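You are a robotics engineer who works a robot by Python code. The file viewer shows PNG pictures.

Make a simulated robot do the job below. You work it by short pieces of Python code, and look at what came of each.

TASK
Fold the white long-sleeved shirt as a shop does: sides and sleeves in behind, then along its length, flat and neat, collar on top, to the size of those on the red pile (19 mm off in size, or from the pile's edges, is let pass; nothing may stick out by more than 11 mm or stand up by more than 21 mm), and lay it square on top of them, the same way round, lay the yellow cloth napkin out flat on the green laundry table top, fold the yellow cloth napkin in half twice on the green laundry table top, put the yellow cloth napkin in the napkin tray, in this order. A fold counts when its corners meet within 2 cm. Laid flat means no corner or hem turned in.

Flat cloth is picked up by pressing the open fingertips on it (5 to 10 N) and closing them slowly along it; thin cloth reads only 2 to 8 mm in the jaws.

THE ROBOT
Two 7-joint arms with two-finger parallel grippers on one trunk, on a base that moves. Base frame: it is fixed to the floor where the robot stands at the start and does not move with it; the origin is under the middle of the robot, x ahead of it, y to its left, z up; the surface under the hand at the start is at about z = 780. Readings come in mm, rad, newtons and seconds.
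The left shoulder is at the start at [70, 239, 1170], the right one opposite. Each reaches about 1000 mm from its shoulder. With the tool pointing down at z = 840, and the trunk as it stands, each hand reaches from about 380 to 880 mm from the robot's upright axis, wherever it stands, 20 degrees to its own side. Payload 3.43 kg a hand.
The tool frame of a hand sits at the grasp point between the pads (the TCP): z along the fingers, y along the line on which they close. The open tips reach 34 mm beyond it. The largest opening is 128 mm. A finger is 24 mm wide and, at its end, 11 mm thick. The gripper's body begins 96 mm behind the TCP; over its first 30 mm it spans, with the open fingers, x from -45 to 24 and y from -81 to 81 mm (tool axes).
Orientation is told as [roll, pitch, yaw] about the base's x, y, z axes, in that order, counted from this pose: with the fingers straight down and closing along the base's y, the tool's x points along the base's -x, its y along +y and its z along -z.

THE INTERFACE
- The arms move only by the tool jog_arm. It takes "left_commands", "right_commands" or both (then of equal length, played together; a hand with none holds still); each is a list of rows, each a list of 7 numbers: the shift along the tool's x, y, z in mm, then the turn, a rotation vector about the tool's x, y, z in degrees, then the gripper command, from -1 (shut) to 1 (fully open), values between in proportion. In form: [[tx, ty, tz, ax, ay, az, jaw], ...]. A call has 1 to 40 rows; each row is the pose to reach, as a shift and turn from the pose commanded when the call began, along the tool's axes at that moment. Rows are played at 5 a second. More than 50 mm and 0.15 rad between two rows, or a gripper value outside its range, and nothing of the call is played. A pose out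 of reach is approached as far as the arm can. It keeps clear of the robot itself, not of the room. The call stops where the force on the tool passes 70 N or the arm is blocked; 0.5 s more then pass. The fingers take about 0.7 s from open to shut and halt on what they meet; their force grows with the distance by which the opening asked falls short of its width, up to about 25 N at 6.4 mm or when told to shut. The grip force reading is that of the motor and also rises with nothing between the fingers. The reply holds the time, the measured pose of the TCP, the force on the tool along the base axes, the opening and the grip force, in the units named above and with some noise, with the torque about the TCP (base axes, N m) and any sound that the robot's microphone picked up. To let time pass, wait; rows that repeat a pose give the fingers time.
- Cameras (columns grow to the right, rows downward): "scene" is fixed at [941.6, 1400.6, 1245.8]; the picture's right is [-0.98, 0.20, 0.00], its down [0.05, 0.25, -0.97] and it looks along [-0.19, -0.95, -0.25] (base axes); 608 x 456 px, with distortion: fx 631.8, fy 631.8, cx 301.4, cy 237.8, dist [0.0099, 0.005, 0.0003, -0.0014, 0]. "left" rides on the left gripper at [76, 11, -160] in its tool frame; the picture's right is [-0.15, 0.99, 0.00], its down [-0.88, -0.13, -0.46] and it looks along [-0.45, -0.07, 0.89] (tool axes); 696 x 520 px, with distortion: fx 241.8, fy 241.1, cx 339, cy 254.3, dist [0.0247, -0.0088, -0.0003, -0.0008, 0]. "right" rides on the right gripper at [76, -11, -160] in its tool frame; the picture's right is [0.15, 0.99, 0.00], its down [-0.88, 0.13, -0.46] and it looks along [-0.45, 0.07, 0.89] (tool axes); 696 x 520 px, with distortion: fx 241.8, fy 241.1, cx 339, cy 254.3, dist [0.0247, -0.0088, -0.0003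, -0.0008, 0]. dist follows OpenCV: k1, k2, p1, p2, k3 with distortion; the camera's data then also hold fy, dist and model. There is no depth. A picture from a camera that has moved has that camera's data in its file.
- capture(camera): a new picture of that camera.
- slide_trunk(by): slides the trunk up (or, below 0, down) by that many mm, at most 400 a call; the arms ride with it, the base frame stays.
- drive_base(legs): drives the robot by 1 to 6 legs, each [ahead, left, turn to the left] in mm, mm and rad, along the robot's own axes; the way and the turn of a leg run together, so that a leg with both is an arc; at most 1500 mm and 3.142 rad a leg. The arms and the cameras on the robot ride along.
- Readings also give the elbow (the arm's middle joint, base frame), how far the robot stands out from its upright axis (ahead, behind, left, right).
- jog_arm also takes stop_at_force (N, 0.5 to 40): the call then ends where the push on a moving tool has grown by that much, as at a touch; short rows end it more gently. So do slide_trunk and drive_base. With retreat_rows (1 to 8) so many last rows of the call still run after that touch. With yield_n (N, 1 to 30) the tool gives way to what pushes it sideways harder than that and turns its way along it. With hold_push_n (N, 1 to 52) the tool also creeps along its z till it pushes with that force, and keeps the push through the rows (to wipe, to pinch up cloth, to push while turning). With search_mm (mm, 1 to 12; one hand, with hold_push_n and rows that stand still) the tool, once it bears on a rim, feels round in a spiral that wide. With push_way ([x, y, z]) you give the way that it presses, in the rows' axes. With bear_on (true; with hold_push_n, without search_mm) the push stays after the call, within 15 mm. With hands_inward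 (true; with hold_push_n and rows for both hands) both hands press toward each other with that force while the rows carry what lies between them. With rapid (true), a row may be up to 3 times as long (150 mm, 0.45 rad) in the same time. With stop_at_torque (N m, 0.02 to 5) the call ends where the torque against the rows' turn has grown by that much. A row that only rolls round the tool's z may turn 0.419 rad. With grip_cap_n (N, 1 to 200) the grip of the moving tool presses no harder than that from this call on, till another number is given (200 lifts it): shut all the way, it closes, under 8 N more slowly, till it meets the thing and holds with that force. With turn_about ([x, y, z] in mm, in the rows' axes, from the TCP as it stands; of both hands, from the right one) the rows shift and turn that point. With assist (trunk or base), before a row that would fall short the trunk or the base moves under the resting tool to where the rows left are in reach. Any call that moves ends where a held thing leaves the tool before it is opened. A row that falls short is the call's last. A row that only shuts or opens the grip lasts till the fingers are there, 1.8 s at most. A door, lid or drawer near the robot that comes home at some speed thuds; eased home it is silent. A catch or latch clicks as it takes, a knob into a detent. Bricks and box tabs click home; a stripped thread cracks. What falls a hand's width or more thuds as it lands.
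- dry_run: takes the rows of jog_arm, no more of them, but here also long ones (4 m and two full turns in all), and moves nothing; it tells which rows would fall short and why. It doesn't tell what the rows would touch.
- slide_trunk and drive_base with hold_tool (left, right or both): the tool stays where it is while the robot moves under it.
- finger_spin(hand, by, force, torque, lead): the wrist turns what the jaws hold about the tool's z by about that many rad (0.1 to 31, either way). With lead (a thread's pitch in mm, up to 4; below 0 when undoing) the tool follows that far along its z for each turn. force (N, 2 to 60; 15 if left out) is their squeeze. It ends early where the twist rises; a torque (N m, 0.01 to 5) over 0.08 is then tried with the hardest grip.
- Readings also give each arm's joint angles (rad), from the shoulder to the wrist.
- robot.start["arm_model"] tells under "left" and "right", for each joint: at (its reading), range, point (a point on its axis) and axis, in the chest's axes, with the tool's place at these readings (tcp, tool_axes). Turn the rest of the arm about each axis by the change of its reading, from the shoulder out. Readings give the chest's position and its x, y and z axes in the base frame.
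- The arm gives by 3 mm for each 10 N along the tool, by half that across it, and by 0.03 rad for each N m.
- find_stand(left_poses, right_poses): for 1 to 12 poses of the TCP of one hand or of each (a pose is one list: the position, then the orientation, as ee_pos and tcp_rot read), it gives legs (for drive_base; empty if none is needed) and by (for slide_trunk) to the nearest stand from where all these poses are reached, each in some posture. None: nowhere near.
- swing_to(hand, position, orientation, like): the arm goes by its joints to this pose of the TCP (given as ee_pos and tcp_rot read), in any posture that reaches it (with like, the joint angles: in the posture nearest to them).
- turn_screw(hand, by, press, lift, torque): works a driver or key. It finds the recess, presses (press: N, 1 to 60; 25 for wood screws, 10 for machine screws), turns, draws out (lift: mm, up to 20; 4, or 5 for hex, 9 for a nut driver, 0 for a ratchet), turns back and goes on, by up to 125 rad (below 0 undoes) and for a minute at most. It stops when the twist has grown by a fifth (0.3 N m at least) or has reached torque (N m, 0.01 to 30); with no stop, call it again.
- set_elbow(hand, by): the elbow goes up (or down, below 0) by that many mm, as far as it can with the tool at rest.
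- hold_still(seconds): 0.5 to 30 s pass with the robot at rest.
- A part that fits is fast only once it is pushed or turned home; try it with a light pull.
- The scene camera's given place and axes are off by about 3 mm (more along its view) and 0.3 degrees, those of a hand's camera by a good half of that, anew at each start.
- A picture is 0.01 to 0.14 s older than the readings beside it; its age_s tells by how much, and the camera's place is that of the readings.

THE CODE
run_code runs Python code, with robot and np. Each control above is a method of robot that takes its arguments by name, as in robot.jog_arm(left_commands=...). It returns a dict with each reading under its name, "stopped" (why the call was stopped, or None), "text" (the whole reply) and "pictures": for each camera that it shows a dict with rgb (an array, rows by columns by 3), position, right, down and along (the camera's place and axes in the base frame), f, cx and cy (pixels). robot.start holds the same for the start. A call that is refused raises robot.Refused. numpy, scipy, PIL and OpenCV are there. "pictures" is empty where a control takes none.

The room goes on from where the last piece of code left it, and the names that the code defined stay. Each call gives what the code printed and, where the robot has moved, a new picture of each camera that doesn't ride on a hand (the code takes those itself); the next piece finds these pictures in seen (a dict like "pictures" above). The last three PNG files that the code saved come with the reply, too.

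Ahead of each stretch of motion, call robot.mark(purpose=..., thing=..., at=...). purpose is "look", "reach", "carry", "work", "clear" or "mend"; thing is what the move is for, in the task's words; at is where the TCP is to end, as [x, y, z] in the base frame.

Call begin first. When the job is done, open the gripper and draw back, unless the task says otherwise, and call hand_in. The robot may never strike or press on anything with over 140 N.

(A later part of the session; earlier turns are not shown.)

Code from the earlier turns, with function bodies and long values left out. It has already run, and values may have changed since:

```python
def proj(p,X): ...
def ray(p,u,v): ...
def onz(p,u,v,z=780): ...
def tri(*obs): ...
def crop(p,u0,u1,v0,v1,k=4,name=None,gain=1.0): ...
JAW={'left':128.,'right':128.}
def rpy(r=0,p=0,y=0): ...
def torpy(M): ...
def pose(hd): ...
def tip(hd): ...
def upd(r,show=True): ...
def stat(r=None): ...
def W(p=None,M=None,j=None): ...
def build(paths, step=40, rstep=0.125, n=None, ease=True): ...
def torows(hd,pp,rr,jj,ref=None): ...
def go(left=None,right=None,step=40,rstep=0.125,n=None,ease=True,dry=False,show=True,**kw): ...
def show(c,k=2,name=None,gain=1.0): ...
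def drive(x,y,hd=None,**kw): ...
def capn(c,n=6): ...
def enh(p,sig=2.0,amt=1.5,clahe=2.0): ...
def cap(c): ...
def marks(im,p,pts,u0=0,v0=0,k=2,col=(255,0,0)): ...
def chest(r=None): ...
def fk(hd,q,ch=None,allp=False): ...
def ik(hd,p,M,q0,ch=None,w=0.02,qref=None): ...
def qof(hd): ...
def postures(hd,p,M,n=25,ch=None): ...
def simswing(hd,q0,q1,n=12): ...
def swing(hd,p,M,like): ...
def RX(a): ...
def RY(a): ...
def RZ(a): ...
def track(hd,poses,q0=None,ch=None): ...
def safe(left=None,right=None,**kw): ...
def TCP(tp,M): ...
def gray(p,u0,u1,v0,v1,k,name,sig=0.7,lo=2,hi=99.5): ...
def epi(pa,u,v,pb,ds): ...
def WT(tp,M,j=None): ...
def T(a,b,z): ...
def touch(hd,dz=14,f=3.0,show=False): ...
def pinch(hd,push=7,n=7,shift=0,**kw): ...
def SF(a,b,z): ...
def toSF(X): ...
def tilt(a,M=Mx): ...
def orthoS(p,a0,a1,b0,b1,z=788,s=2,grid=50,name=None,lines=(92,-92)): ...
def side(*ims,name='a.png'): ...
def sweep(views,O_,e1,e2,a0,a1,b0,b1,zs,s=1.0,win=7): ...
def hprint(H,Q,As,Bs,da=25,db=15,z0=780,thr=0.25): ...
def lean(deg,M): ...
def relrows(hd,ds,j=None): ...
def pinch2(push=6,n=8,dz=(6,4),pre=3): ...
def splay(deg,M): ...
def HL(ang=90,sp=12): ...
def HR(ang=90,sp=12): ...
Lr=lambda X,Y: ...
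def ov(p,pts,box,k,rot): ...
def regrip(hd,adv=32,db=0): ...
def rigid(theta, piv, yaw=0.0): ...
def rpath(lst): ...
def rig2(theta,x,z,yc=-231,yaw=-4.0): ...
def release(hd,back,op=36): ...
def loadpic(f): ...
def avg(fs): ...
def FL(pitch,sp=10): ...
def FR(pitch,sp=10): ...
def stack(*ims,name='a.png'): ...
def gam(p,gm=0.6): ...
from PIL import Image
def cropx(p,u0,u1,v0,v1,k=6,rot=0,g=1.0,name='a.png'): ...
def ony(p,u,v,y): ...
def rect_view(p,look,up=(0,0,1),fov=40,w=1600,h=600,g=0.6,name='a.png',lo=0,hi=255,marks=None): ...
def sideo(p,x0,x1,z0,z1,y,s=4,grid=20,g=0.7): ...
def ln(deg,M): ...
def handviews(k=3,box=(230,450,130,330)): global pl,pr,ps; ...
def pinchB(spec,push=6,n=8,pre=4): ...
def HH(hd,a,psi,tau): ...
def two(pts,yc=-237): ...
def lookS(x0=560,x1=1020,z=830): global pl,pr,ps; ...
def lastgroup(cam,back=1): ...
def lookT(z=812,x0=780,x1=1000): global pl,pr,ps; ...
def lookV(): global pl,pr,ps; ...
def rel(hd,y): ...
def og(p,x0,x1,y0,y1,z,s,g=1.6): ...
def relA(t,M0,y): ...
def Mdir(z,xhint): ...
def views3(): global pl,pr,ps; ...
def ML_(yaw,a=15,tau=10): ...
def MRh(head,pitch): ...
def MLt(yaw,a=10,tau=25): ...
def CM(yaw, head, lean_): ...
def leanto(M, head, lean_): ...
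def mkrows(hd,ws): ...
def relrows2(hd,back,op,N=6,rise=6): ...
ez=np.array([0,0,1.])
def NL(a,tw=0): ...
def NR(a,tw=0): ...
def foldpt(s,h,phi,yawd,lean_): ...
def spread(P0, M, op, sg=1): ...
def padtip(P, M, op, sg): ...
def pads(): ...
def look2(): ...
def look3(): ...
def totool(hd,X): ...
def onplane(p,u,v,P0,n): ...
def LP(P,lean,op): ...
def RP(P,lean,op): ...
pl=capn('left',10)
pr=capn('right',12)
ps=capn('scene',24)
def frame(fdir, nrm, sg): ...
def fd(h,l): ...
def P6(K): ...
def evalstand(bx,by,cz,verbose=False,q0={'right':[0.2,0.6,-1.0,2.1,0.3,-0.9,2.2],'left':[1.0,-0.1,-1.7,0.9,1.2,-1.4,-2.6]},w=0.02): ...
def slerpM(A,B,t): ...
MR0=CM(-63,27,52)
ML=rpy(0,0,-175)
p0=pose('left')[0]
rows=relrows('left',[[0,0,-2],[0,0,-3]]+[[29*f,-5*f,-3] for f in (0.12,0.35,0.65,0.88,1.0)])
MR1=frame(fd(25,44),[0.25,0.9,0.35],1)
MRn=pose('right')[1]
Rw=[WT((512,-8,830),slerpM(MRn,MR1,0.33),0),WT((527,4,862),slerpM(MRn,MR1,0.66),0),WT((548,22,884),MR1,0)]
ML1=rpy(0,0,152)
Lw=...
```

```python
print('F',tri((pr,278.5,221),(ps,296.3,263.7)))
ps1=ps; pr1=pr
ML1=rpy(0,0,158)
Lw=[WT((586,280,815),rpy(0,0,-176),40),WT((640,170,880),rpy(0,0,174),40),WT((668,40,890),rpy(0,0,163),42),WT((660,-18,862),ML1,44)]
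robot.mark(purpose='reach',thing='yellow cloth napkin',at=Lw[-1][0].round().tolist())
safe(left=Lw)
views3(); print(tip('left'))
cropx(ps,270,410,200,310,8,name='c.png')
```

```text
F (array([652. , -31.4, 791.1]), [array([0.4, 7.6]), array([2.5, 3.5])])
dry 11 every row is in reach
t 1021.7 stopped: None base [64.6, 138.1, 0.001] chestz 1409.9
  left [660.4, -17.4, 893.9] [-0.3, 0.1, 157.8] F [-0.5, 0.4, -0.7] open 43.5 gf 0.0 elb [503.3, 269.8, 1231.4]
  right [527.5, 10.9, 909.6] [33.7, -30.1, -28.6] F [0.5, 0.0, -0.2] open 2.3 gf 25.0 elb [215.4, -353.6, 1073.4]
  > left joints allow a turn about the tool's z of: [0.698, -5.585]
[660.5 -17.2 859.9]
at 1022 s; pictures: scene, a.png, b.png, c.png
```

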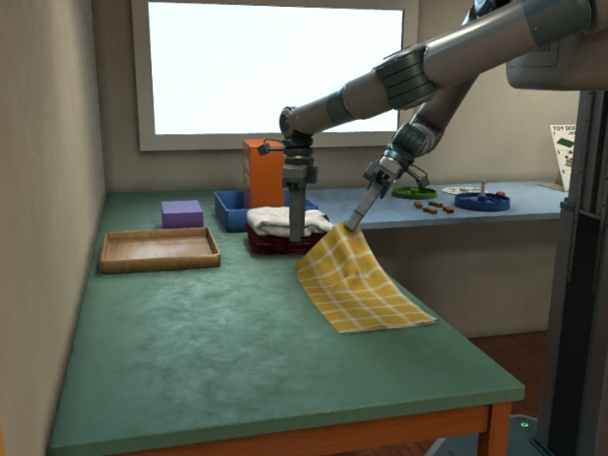

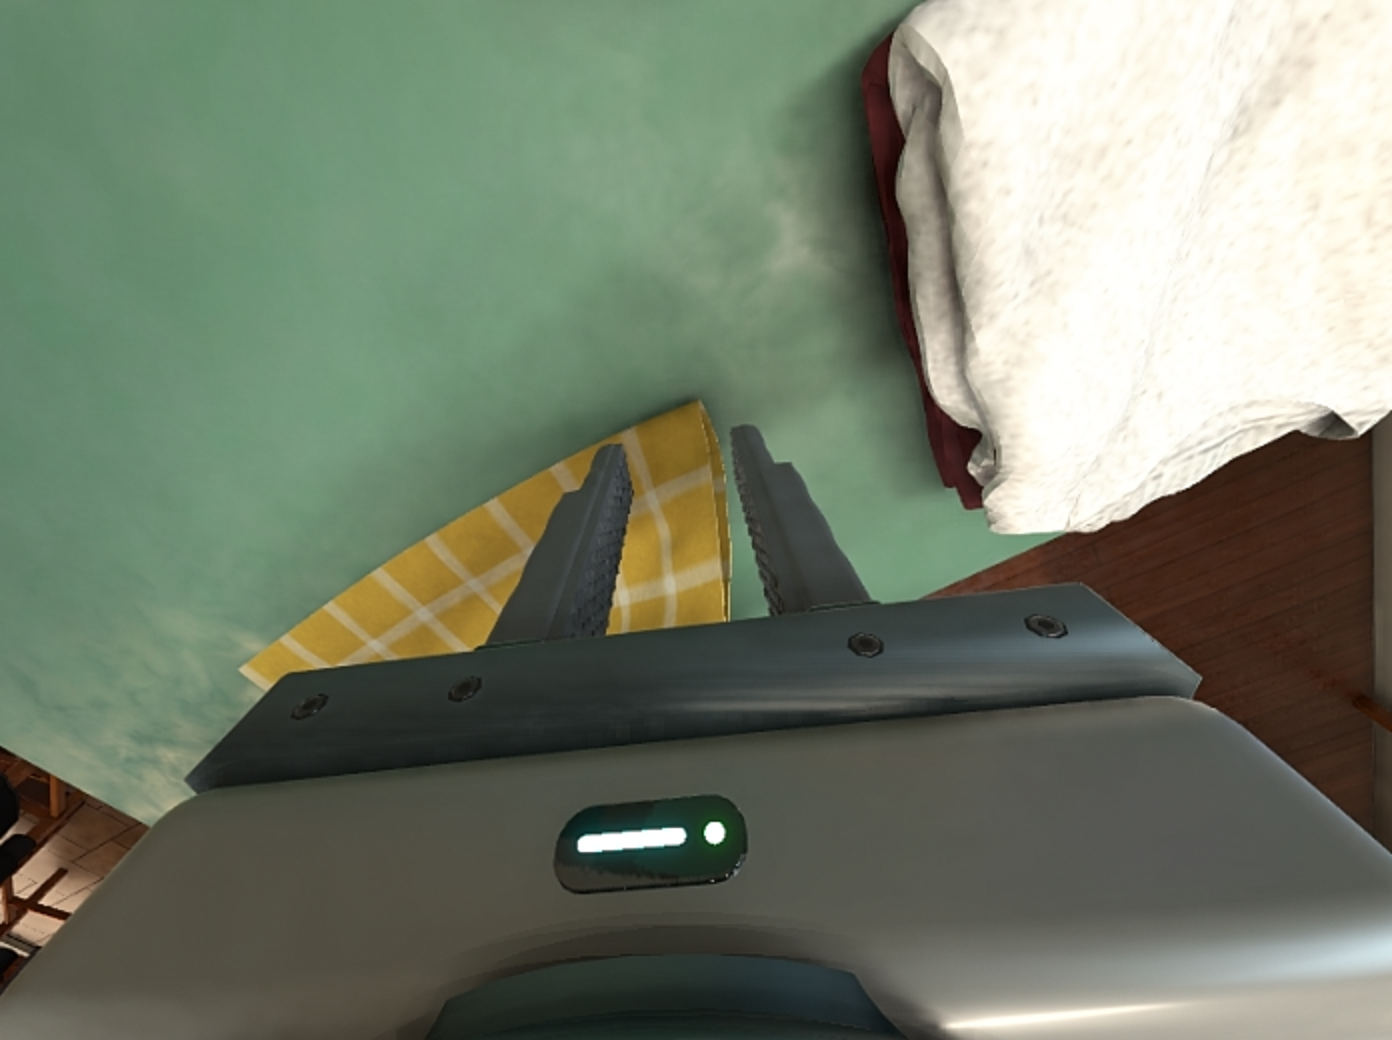

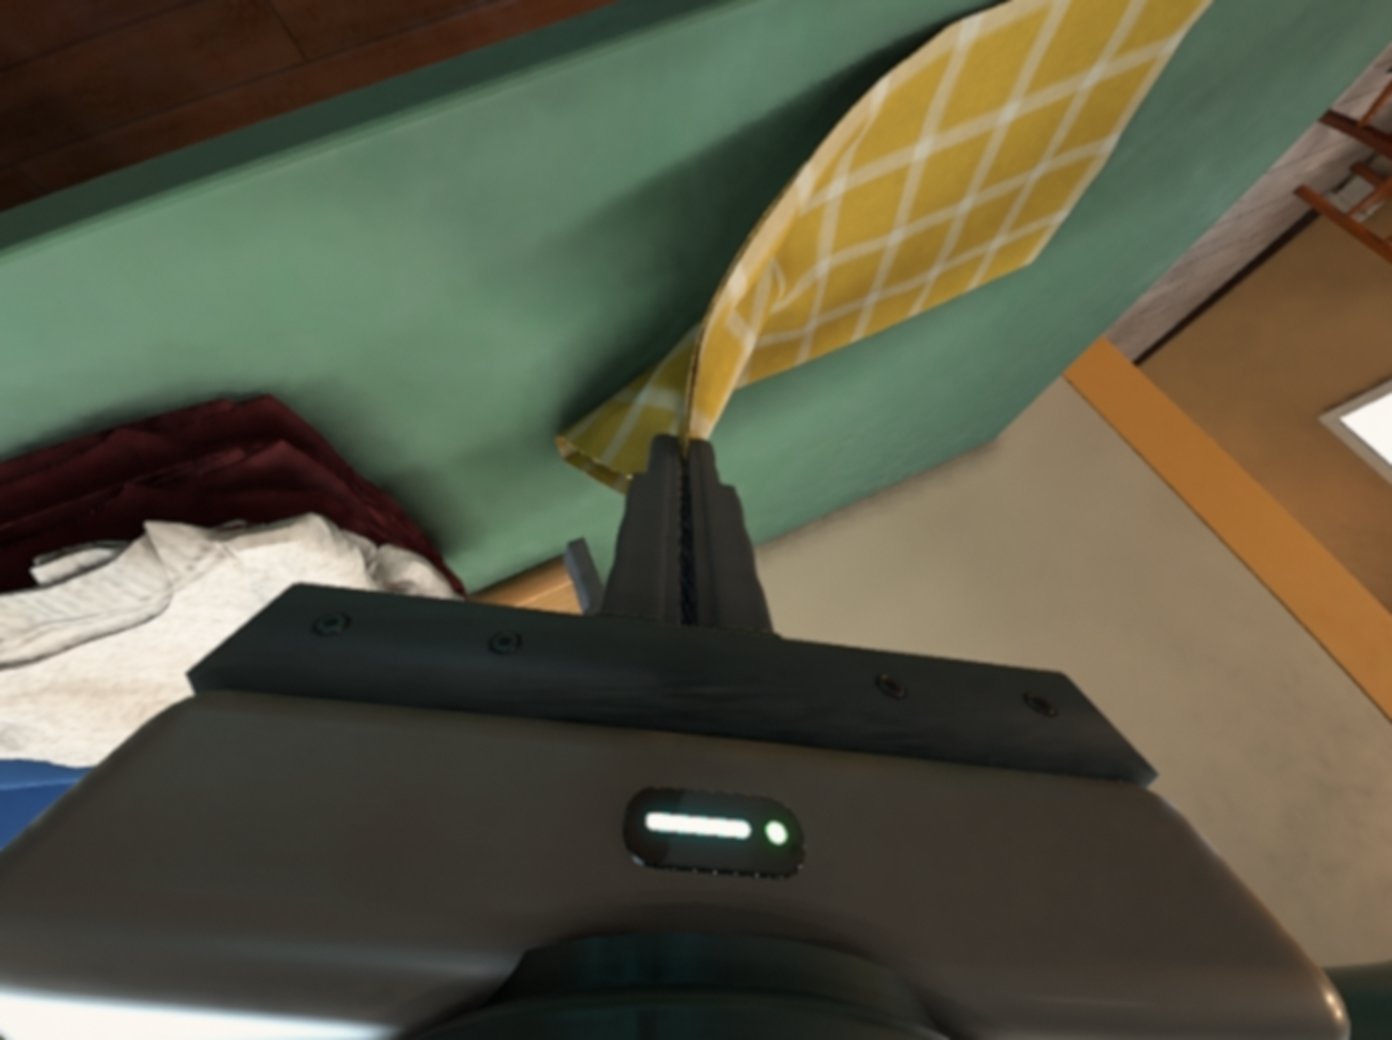

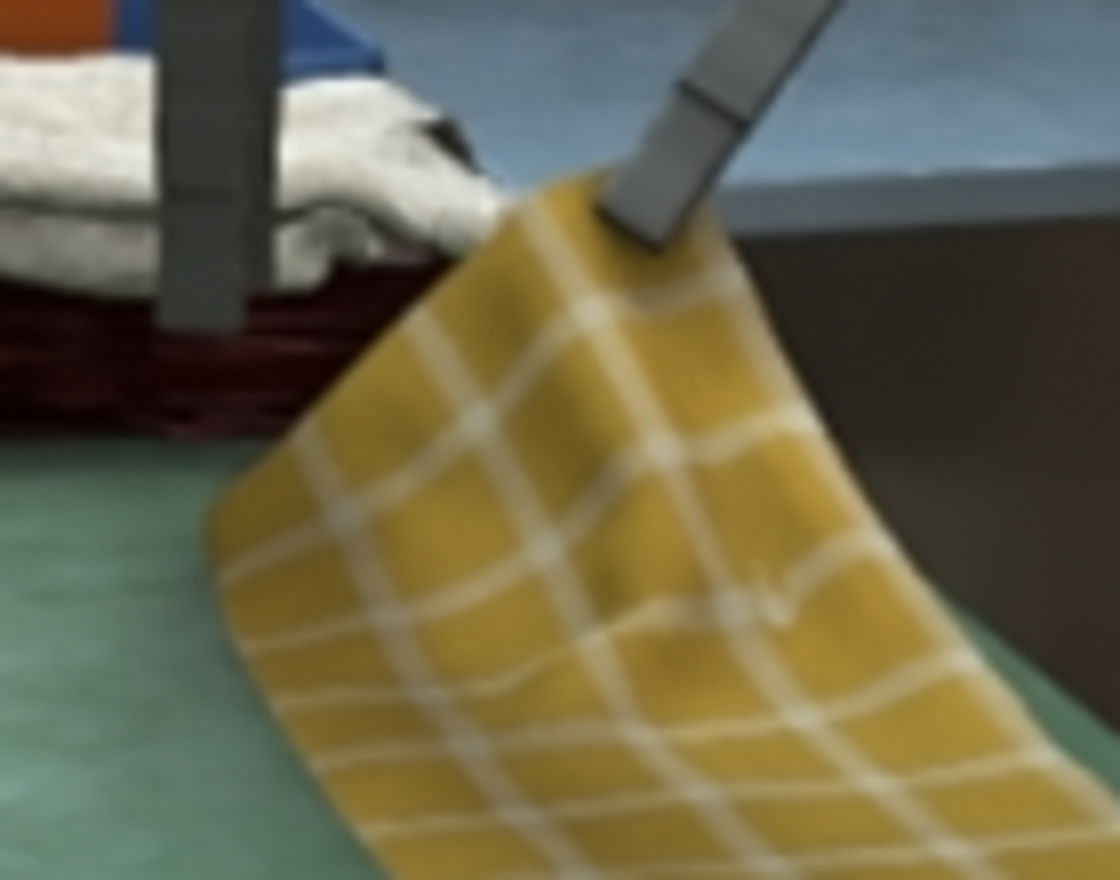

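```python
print('F',tri((pl,350,201),(ps,296.3,263.7)),tri((pl,350,201),(pr,278.5,221)))
print('s1 edge',tri((pl,356,236),(ps,307.9,253.8)))
print('s2 edge',tri((pl,360,285),(ps,321.5,239)))
print('s1c1',tri((pl,326,250),(ps,312.5,265)))
print('s0c1',tri((pl,314,217),(ps,297.3,272.9)))
print('s2c1',tri((pl,334,295),(ps,329.8,252.8)))
print('left tip seen',proj(ps,tip('left')+pose('left')[1][:,1]*-27))
cropx(pl,300,400,180,320,8,name='a.png');cropx(pr,260,340,180,260,12,name='b.png')
```

```text
F (array([660.6, -31.3, 799.7]), [array([0.9, 2.3]), array([-1. ,  0.3])]) (array([657.4, -29. , 775.4]), [array([-0.2,  0.1]), array([-0.2,  0.1])])
s1 edge (array([633.2, -21.6, 825.8]), [array([0.6, 1.5]), array([-0.6,  0.3])])
s2 edge (array([603.1,  -6.8, 864.7]), [array([0.5, 1.2]), array([-0.4,  0.3])])
s1c1 (array([629.9,  18.1, 809.8]), [array([0.3, 0.7]), array([-0.3,  0.2])])
s0c1 (array([665.2,  13.4, 791.3]), [array([0.3, 0.5]), array([-0.3,  0.1])])
s2c1 (array([591.3,  30. , 840.7]), [array([0.2, 0.5]), array([-0.2,  0.2])])
left tip seen [294.25104589 244.27004226]
at 1022 s; pictures: a.png, b.png
```

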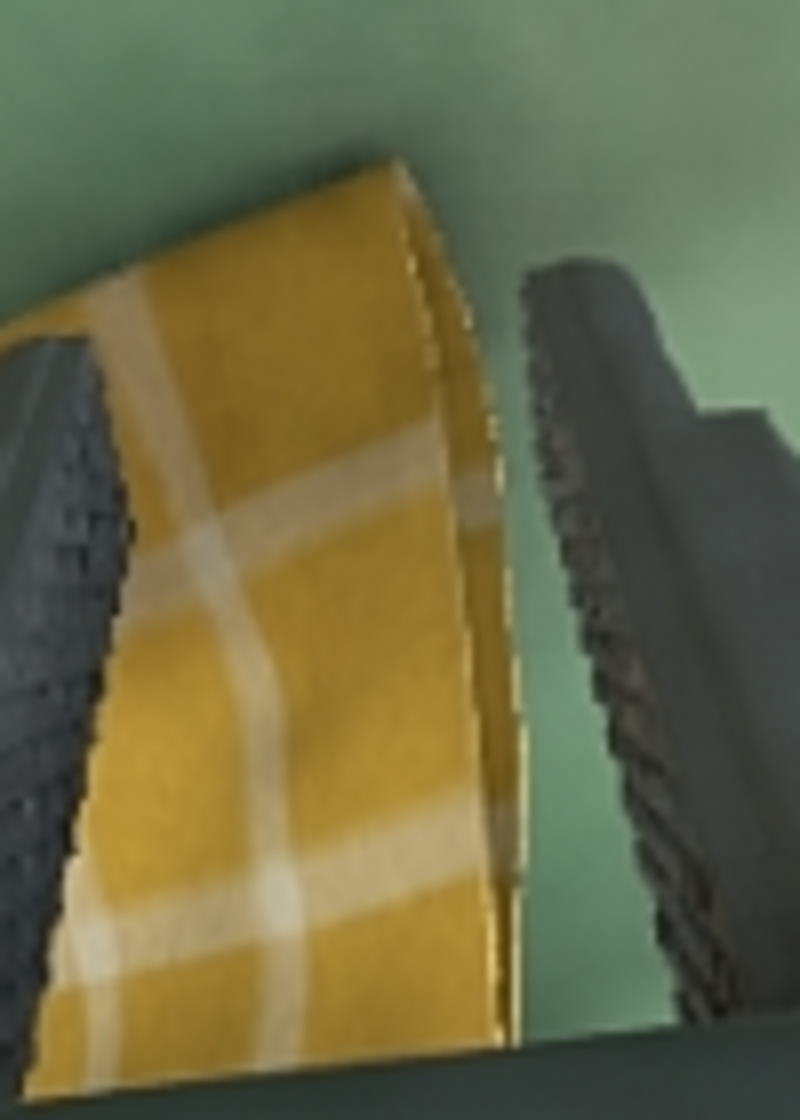

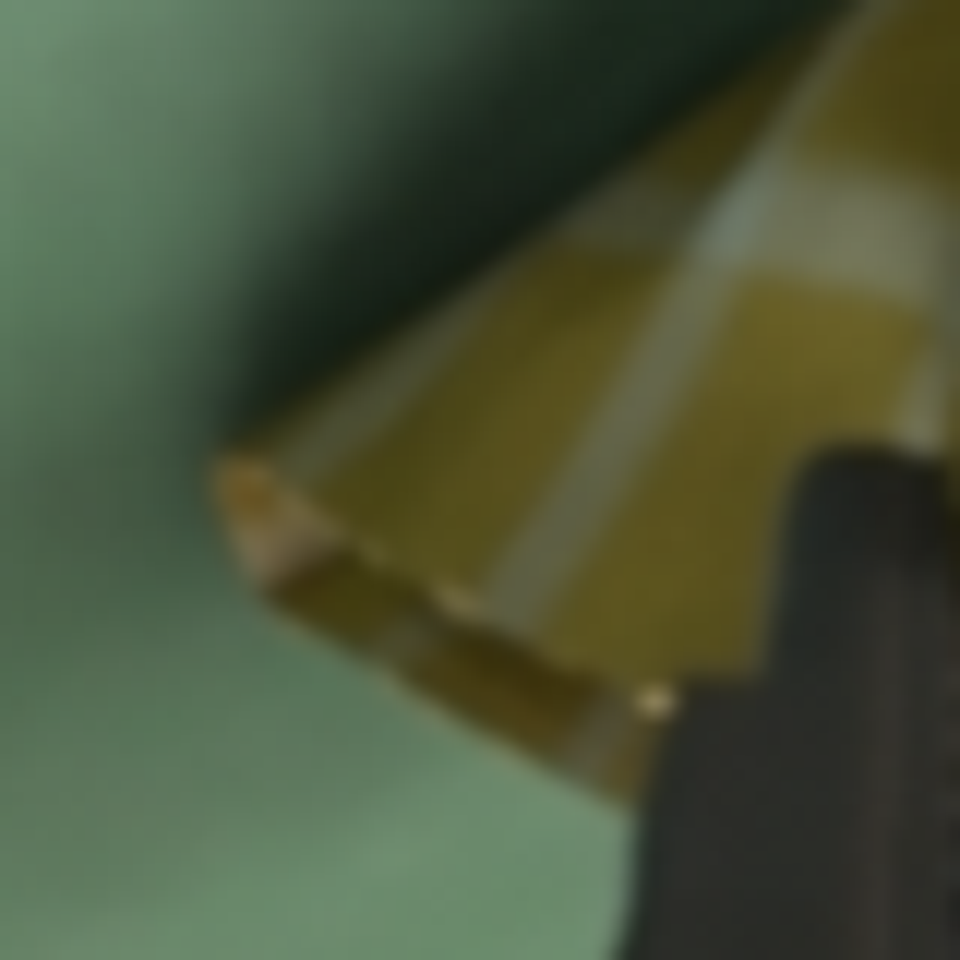

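```python
MR2=frame(fd(-4,44),[0.3,1,0.0],1); MRn=pose('right')[1]
Rw=[WT((548,48,878),slerpM(MRn,MR2,0.5),0),WT((548,76,862),MR2,0)]
robot.mark(purpose='work',thing='yellow cloth napkin',at=Rw[-1][0].round().tolist())
safe(right=Rw,step=15)
views3(); print(tip('right'))
cropx(ps,270,410,200,310,8,name='c.png');cropx(pl,240,400,170,330,7,name='a.png')
```

```text
dry 6 every row is in reach
t 1023.4 stopped: None base [64.6, 138.1, 0.001] chestz 1409.9
  left [660.3, -17.6, 894.0] [-0.3, 0.1, 158.0] F [0.5, 0.3, 0.1] open 43.5 gf 0.0 elb [503.3, 269.8, 1231.4]
  right [523.0, 78.6, 887.4] [8.8, -43.5, -16.3] F [0.3, 0.7, 0.0] open 2.3 gf 25.0 elb [240.2, -222.5, 1011.0]
  > right joints allow a turn about the tool's z of: [2.269, -5.76]
[546.7  77.1 863. ]
at 1024 s; pictures: scene, b.png, c.png, a.png
```

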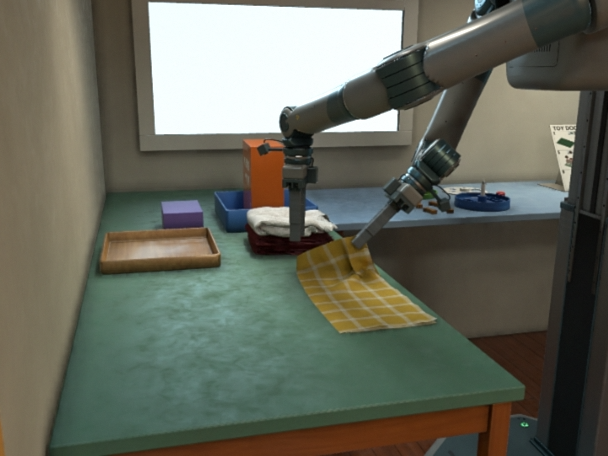

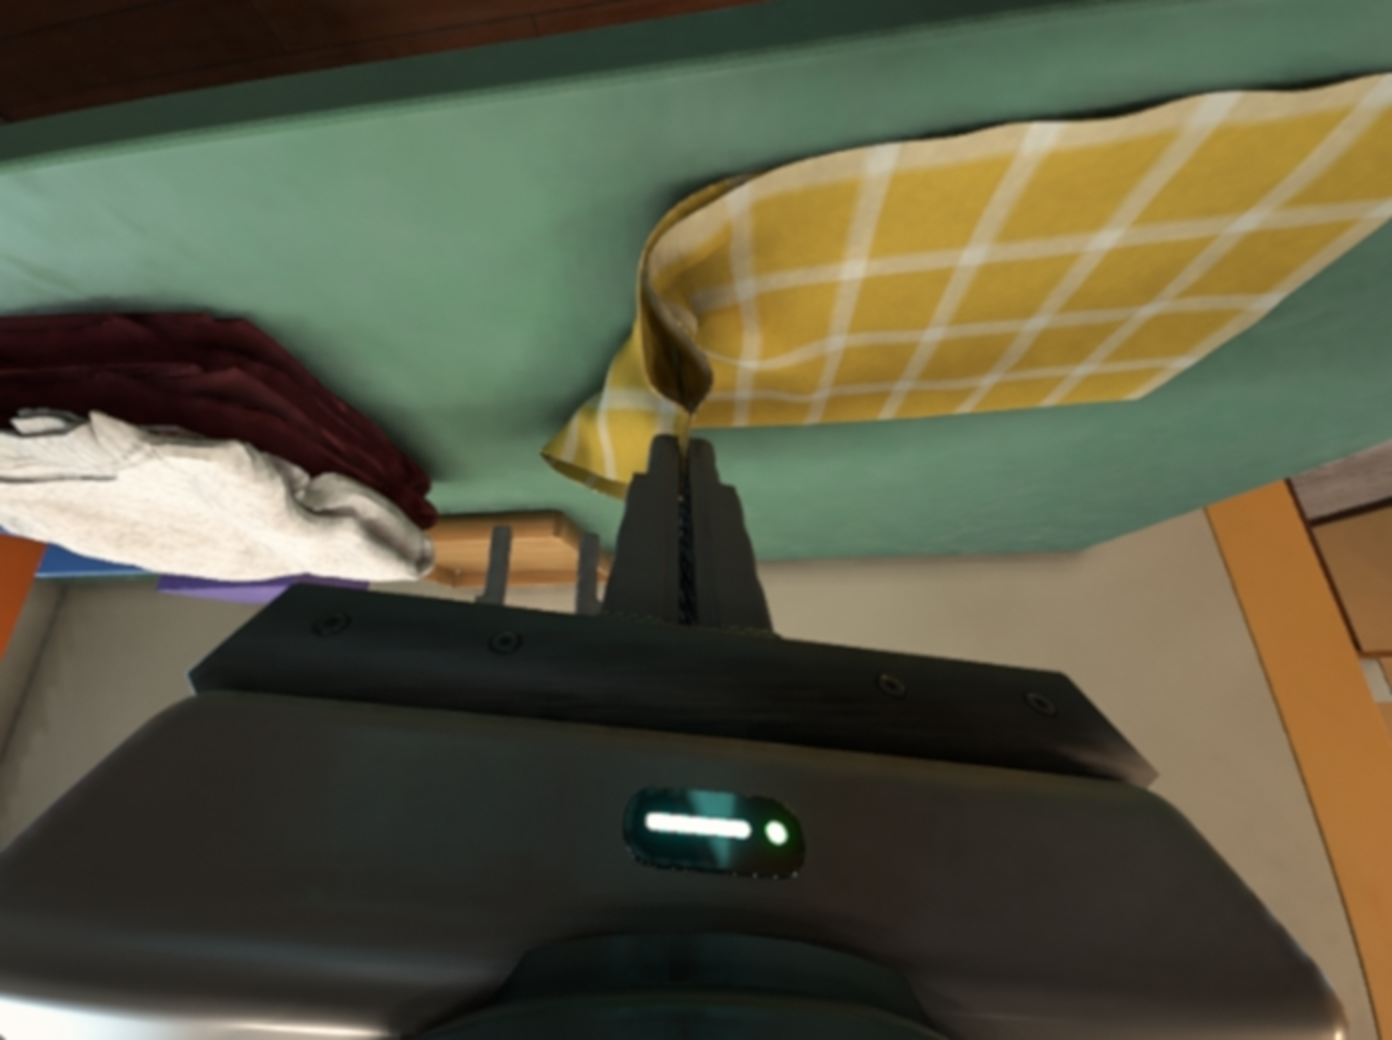

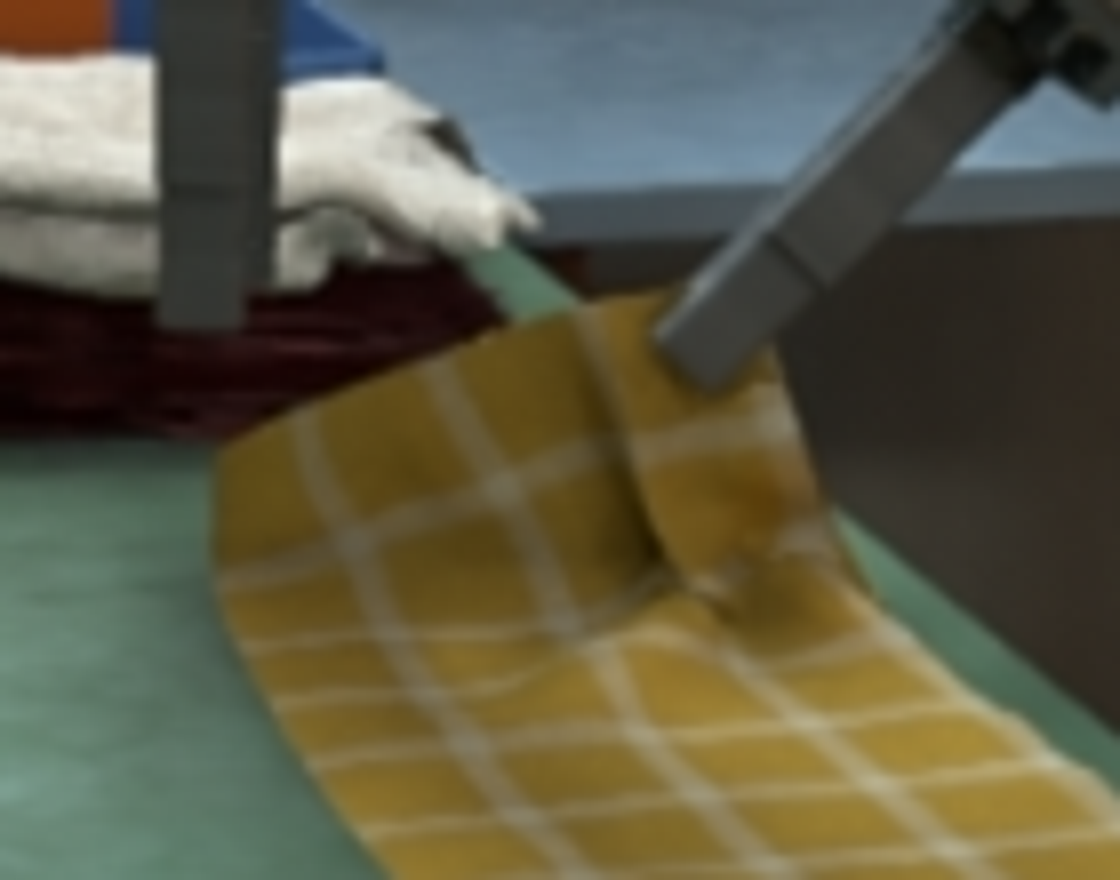

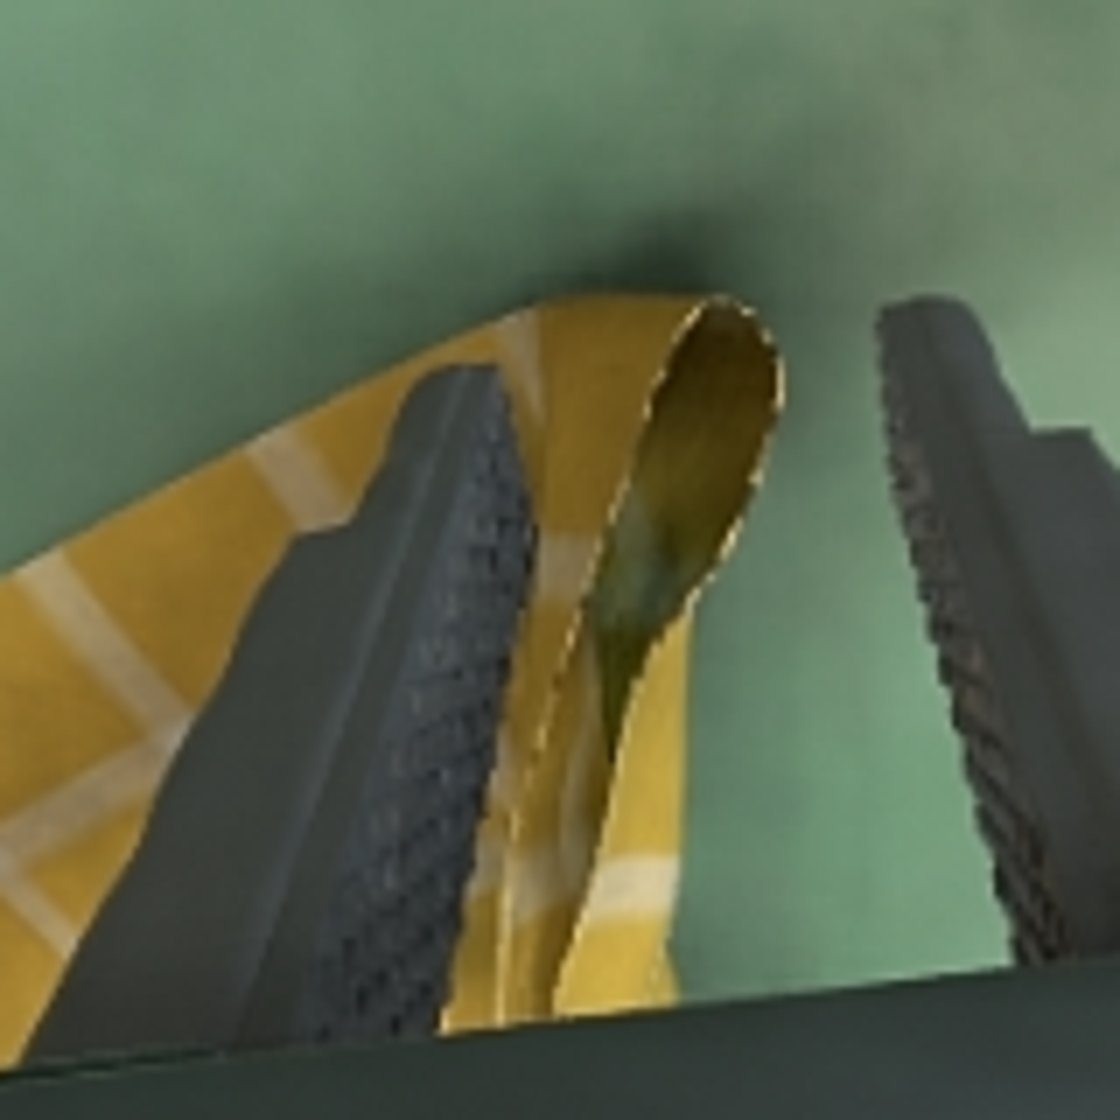

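```python
print('F',tri((pl,343.1,212.4),(ps,297.5,259.5)),tri((pl,343.1,212.4),(pr,271,227)))
print('s1',tri((pl,325.7,251.4),(ps,307.9,254.5)))
print('s2',tri((pl,312.1,297.1),(ps,324,247.6)))
print('s0c1',tri((pl,314,215),(ps,297.3,275.7)))
print('bottom layer bulge',onz(pl,351.8,225,808),onz(pl,345,248,813),onz(pl,332,265,822))
cropx(pr,260,340,180,260,12,name='b.png')
```

```text
F (array([658.5, -21. , 813.5]), [array([0.5, 1.2]), array([-0.5,  0.2])]) (array([656.1, -21.7, 802.5]), [array([ 2.1, -0.3]), array([1.7, 0.3])])
s1 (array([639. ,  11.5, 834.4]), [array([0. , 0.1]), array([-0. ,  0.1])])
s2 (array([609.5,  43.8, 857.5]), [array([0.6, 1.4]), array([-0.6,  0.4])])
s0c1 (array([665.5,  13.9, 784.6]), [array([0.3, 0.7]), array([-0.4,  0.1])])
bottom layer bulge [641.5 -21.5 808. ] [623.4  -2.5 813. ] [616.4  18.2 822. ]
at 1024 s; pictures: b.png
```

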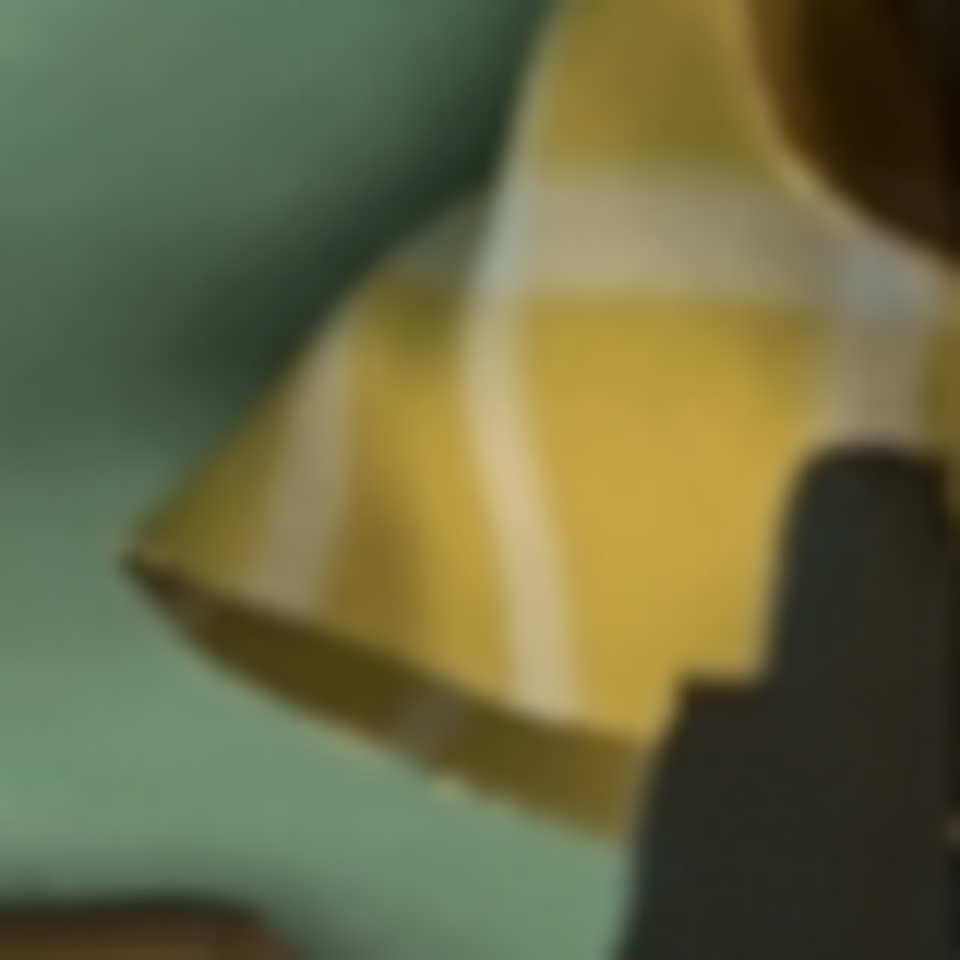

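```python
ML2=rpy(0,0,126)
Lw=[WT((648,-6,856),rpy(0,0,138),48),WT((641,-1,835),ML2,52),WT((640,0,799),ML2,52)]
robot.mark(purpose='reach',thing='yellow cloth napkin',at=Lw[-1][0].round().tolist())
safe(left=Lw,step=20)
views3(); print(tip('left'))
cropx(ps,270,410,200,310,8,name='c.png');cropx(pl,250,430,150,330,6,name='a.png');cropx(pr,230,350,180,290,9,name='b.png')
```

```text
dry 8 every row is in reach
t 1025.6 stopped: None base [64.6, 138.1, 0.001] chestz 1408.1
  left [640.2, 0.5, 833.7] [-0.1, 0.1, 125.7] F [0.3, -0.2, -0.6] open 51.4 gf 0.0 elb [494.9, 278.7, 1204.3]
  right [523.1, 78.9, 887.4] [8.7, -43.4, -16.3] F [-0.2, 0.0, -0.5] open 2.3 gf 24.9 elb [245.0, -225.7, 1009.7]
  > left joints allow a turn about the tool's z of: [0.0, -6.109]
[6.402e+02 5.000e-01 7.997e+02]
at 1026 s; pictures: scene, c.png, a.png, b.png
```

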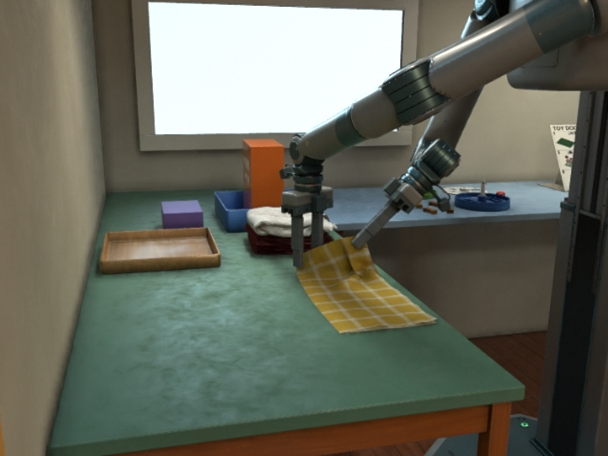

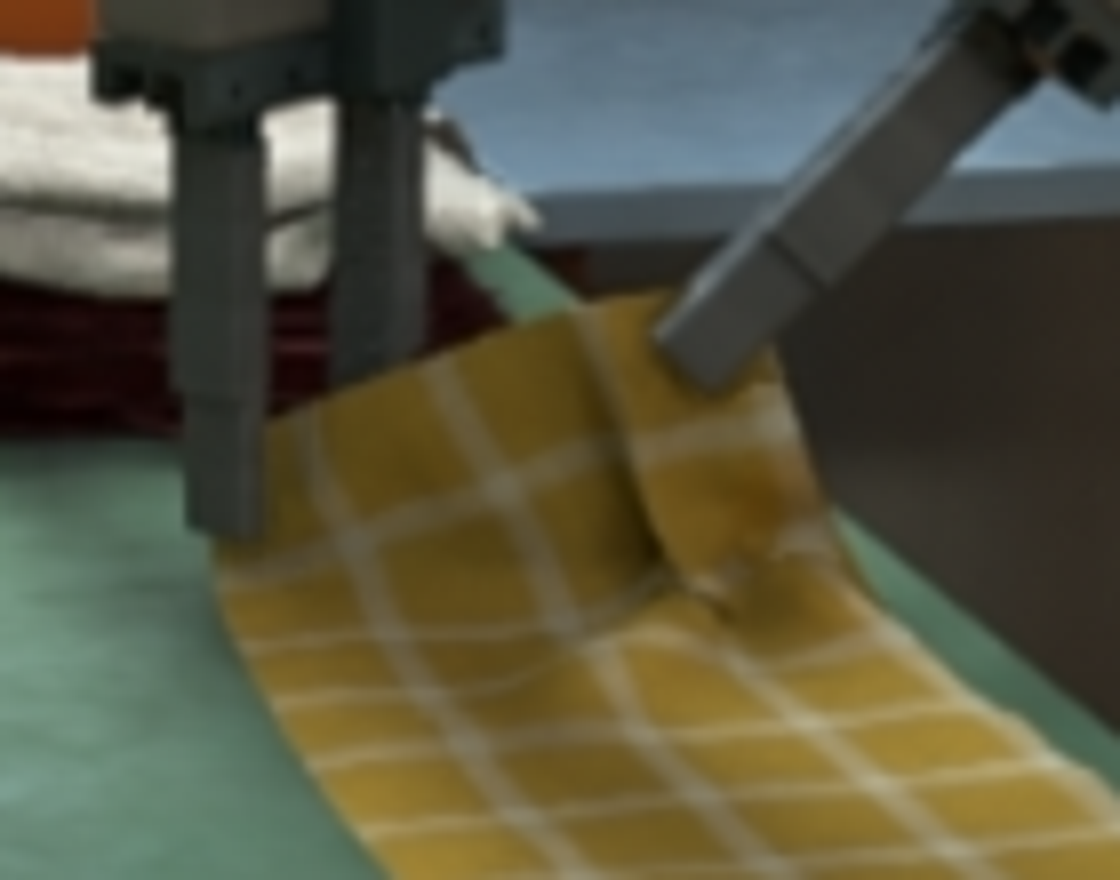

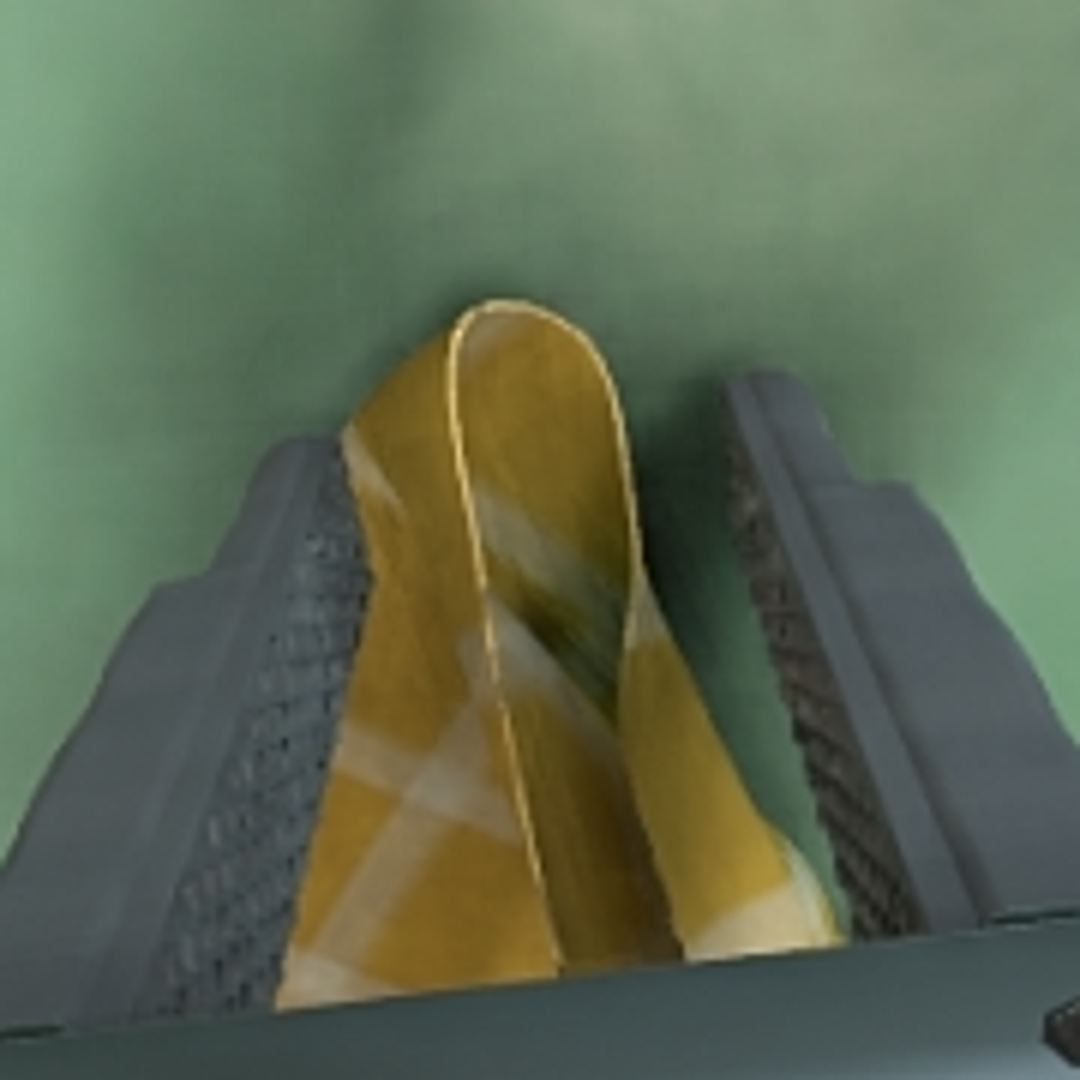

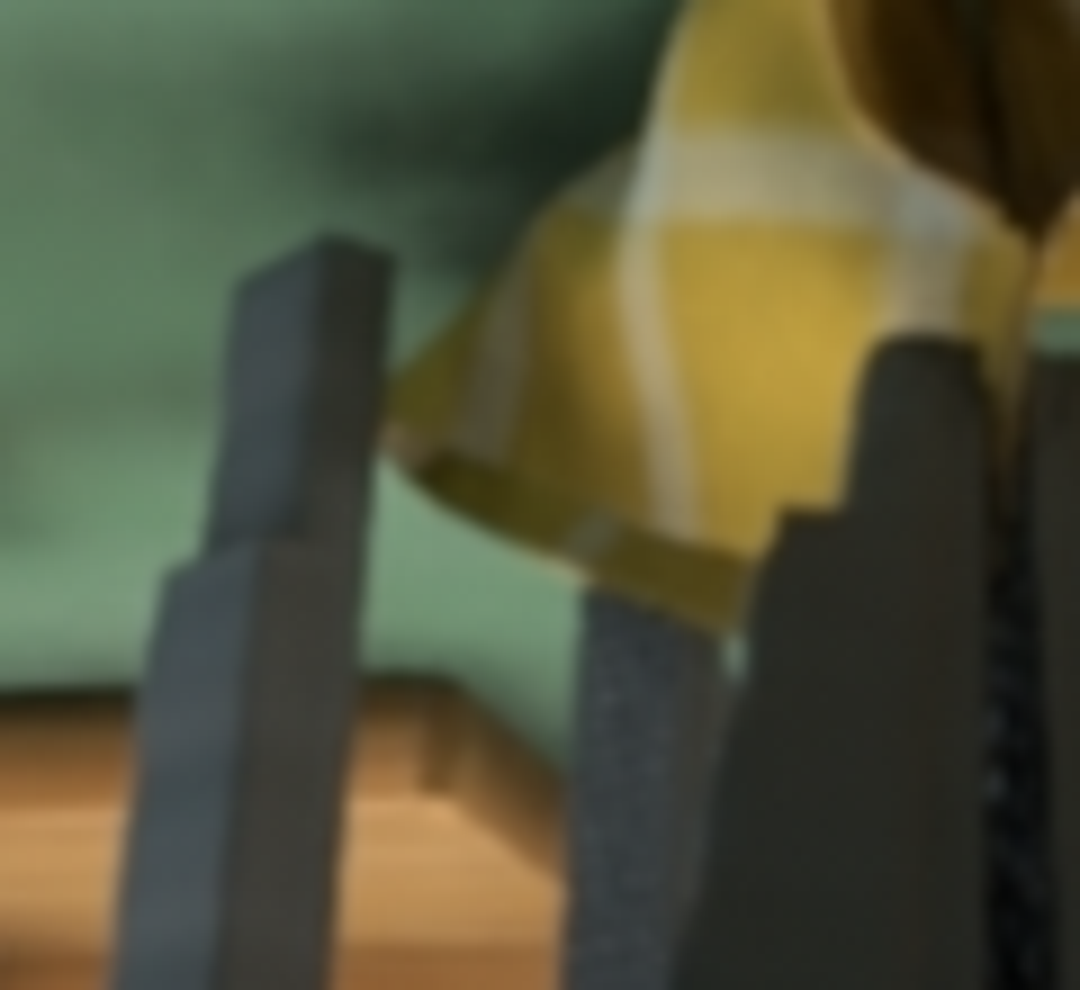

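```python
d=np.array([0.81,0.59,0])
rows=[]
for f in (0.3,0.6,0.85,1.0): rows+=relrows('left',[d*3*f+ez*(-1*f)],52*(1-f))
robot.mark(purpose='reach',thing='yellow cloth napkin',at=pose('left')[0].round().tolist())
r=upd(robot.jog_arm(left_commands=rows)); JAW['left']=0.
views3(); print(tip('left'))
cropx(ps,270,410,200,310,8,name='c.png');cropx(pl,250,430,150,330,6,name='a.png');cropx(pr,230,350,180,290,9,name='b.png')
```

```text
t 1028.0 stopped: None base [64.6, 138.1, 0.001] chestz 1408.1
  left [642.1, 2.0, 833.6] [0.2, 0.2, 125.8] F [-1.0, -0.4, 0.5] open 2.0 gf 15.5 elb [496.8, 282.0, 1205.8]
  right [523.2, 78.8, 887.3] [8.7, -43.4, -16.3] F [-0.2, 0.2, 0.4] open 2.3 gf 24.7 elb [245.0, -225.7, 1009.7]
  > left joints allow a turn about the tool's z of: [0.0, -6.109]
[642.1   1.8 799.6]
at 1028 s; pictures: scene, c.png, a.png, b.png
```

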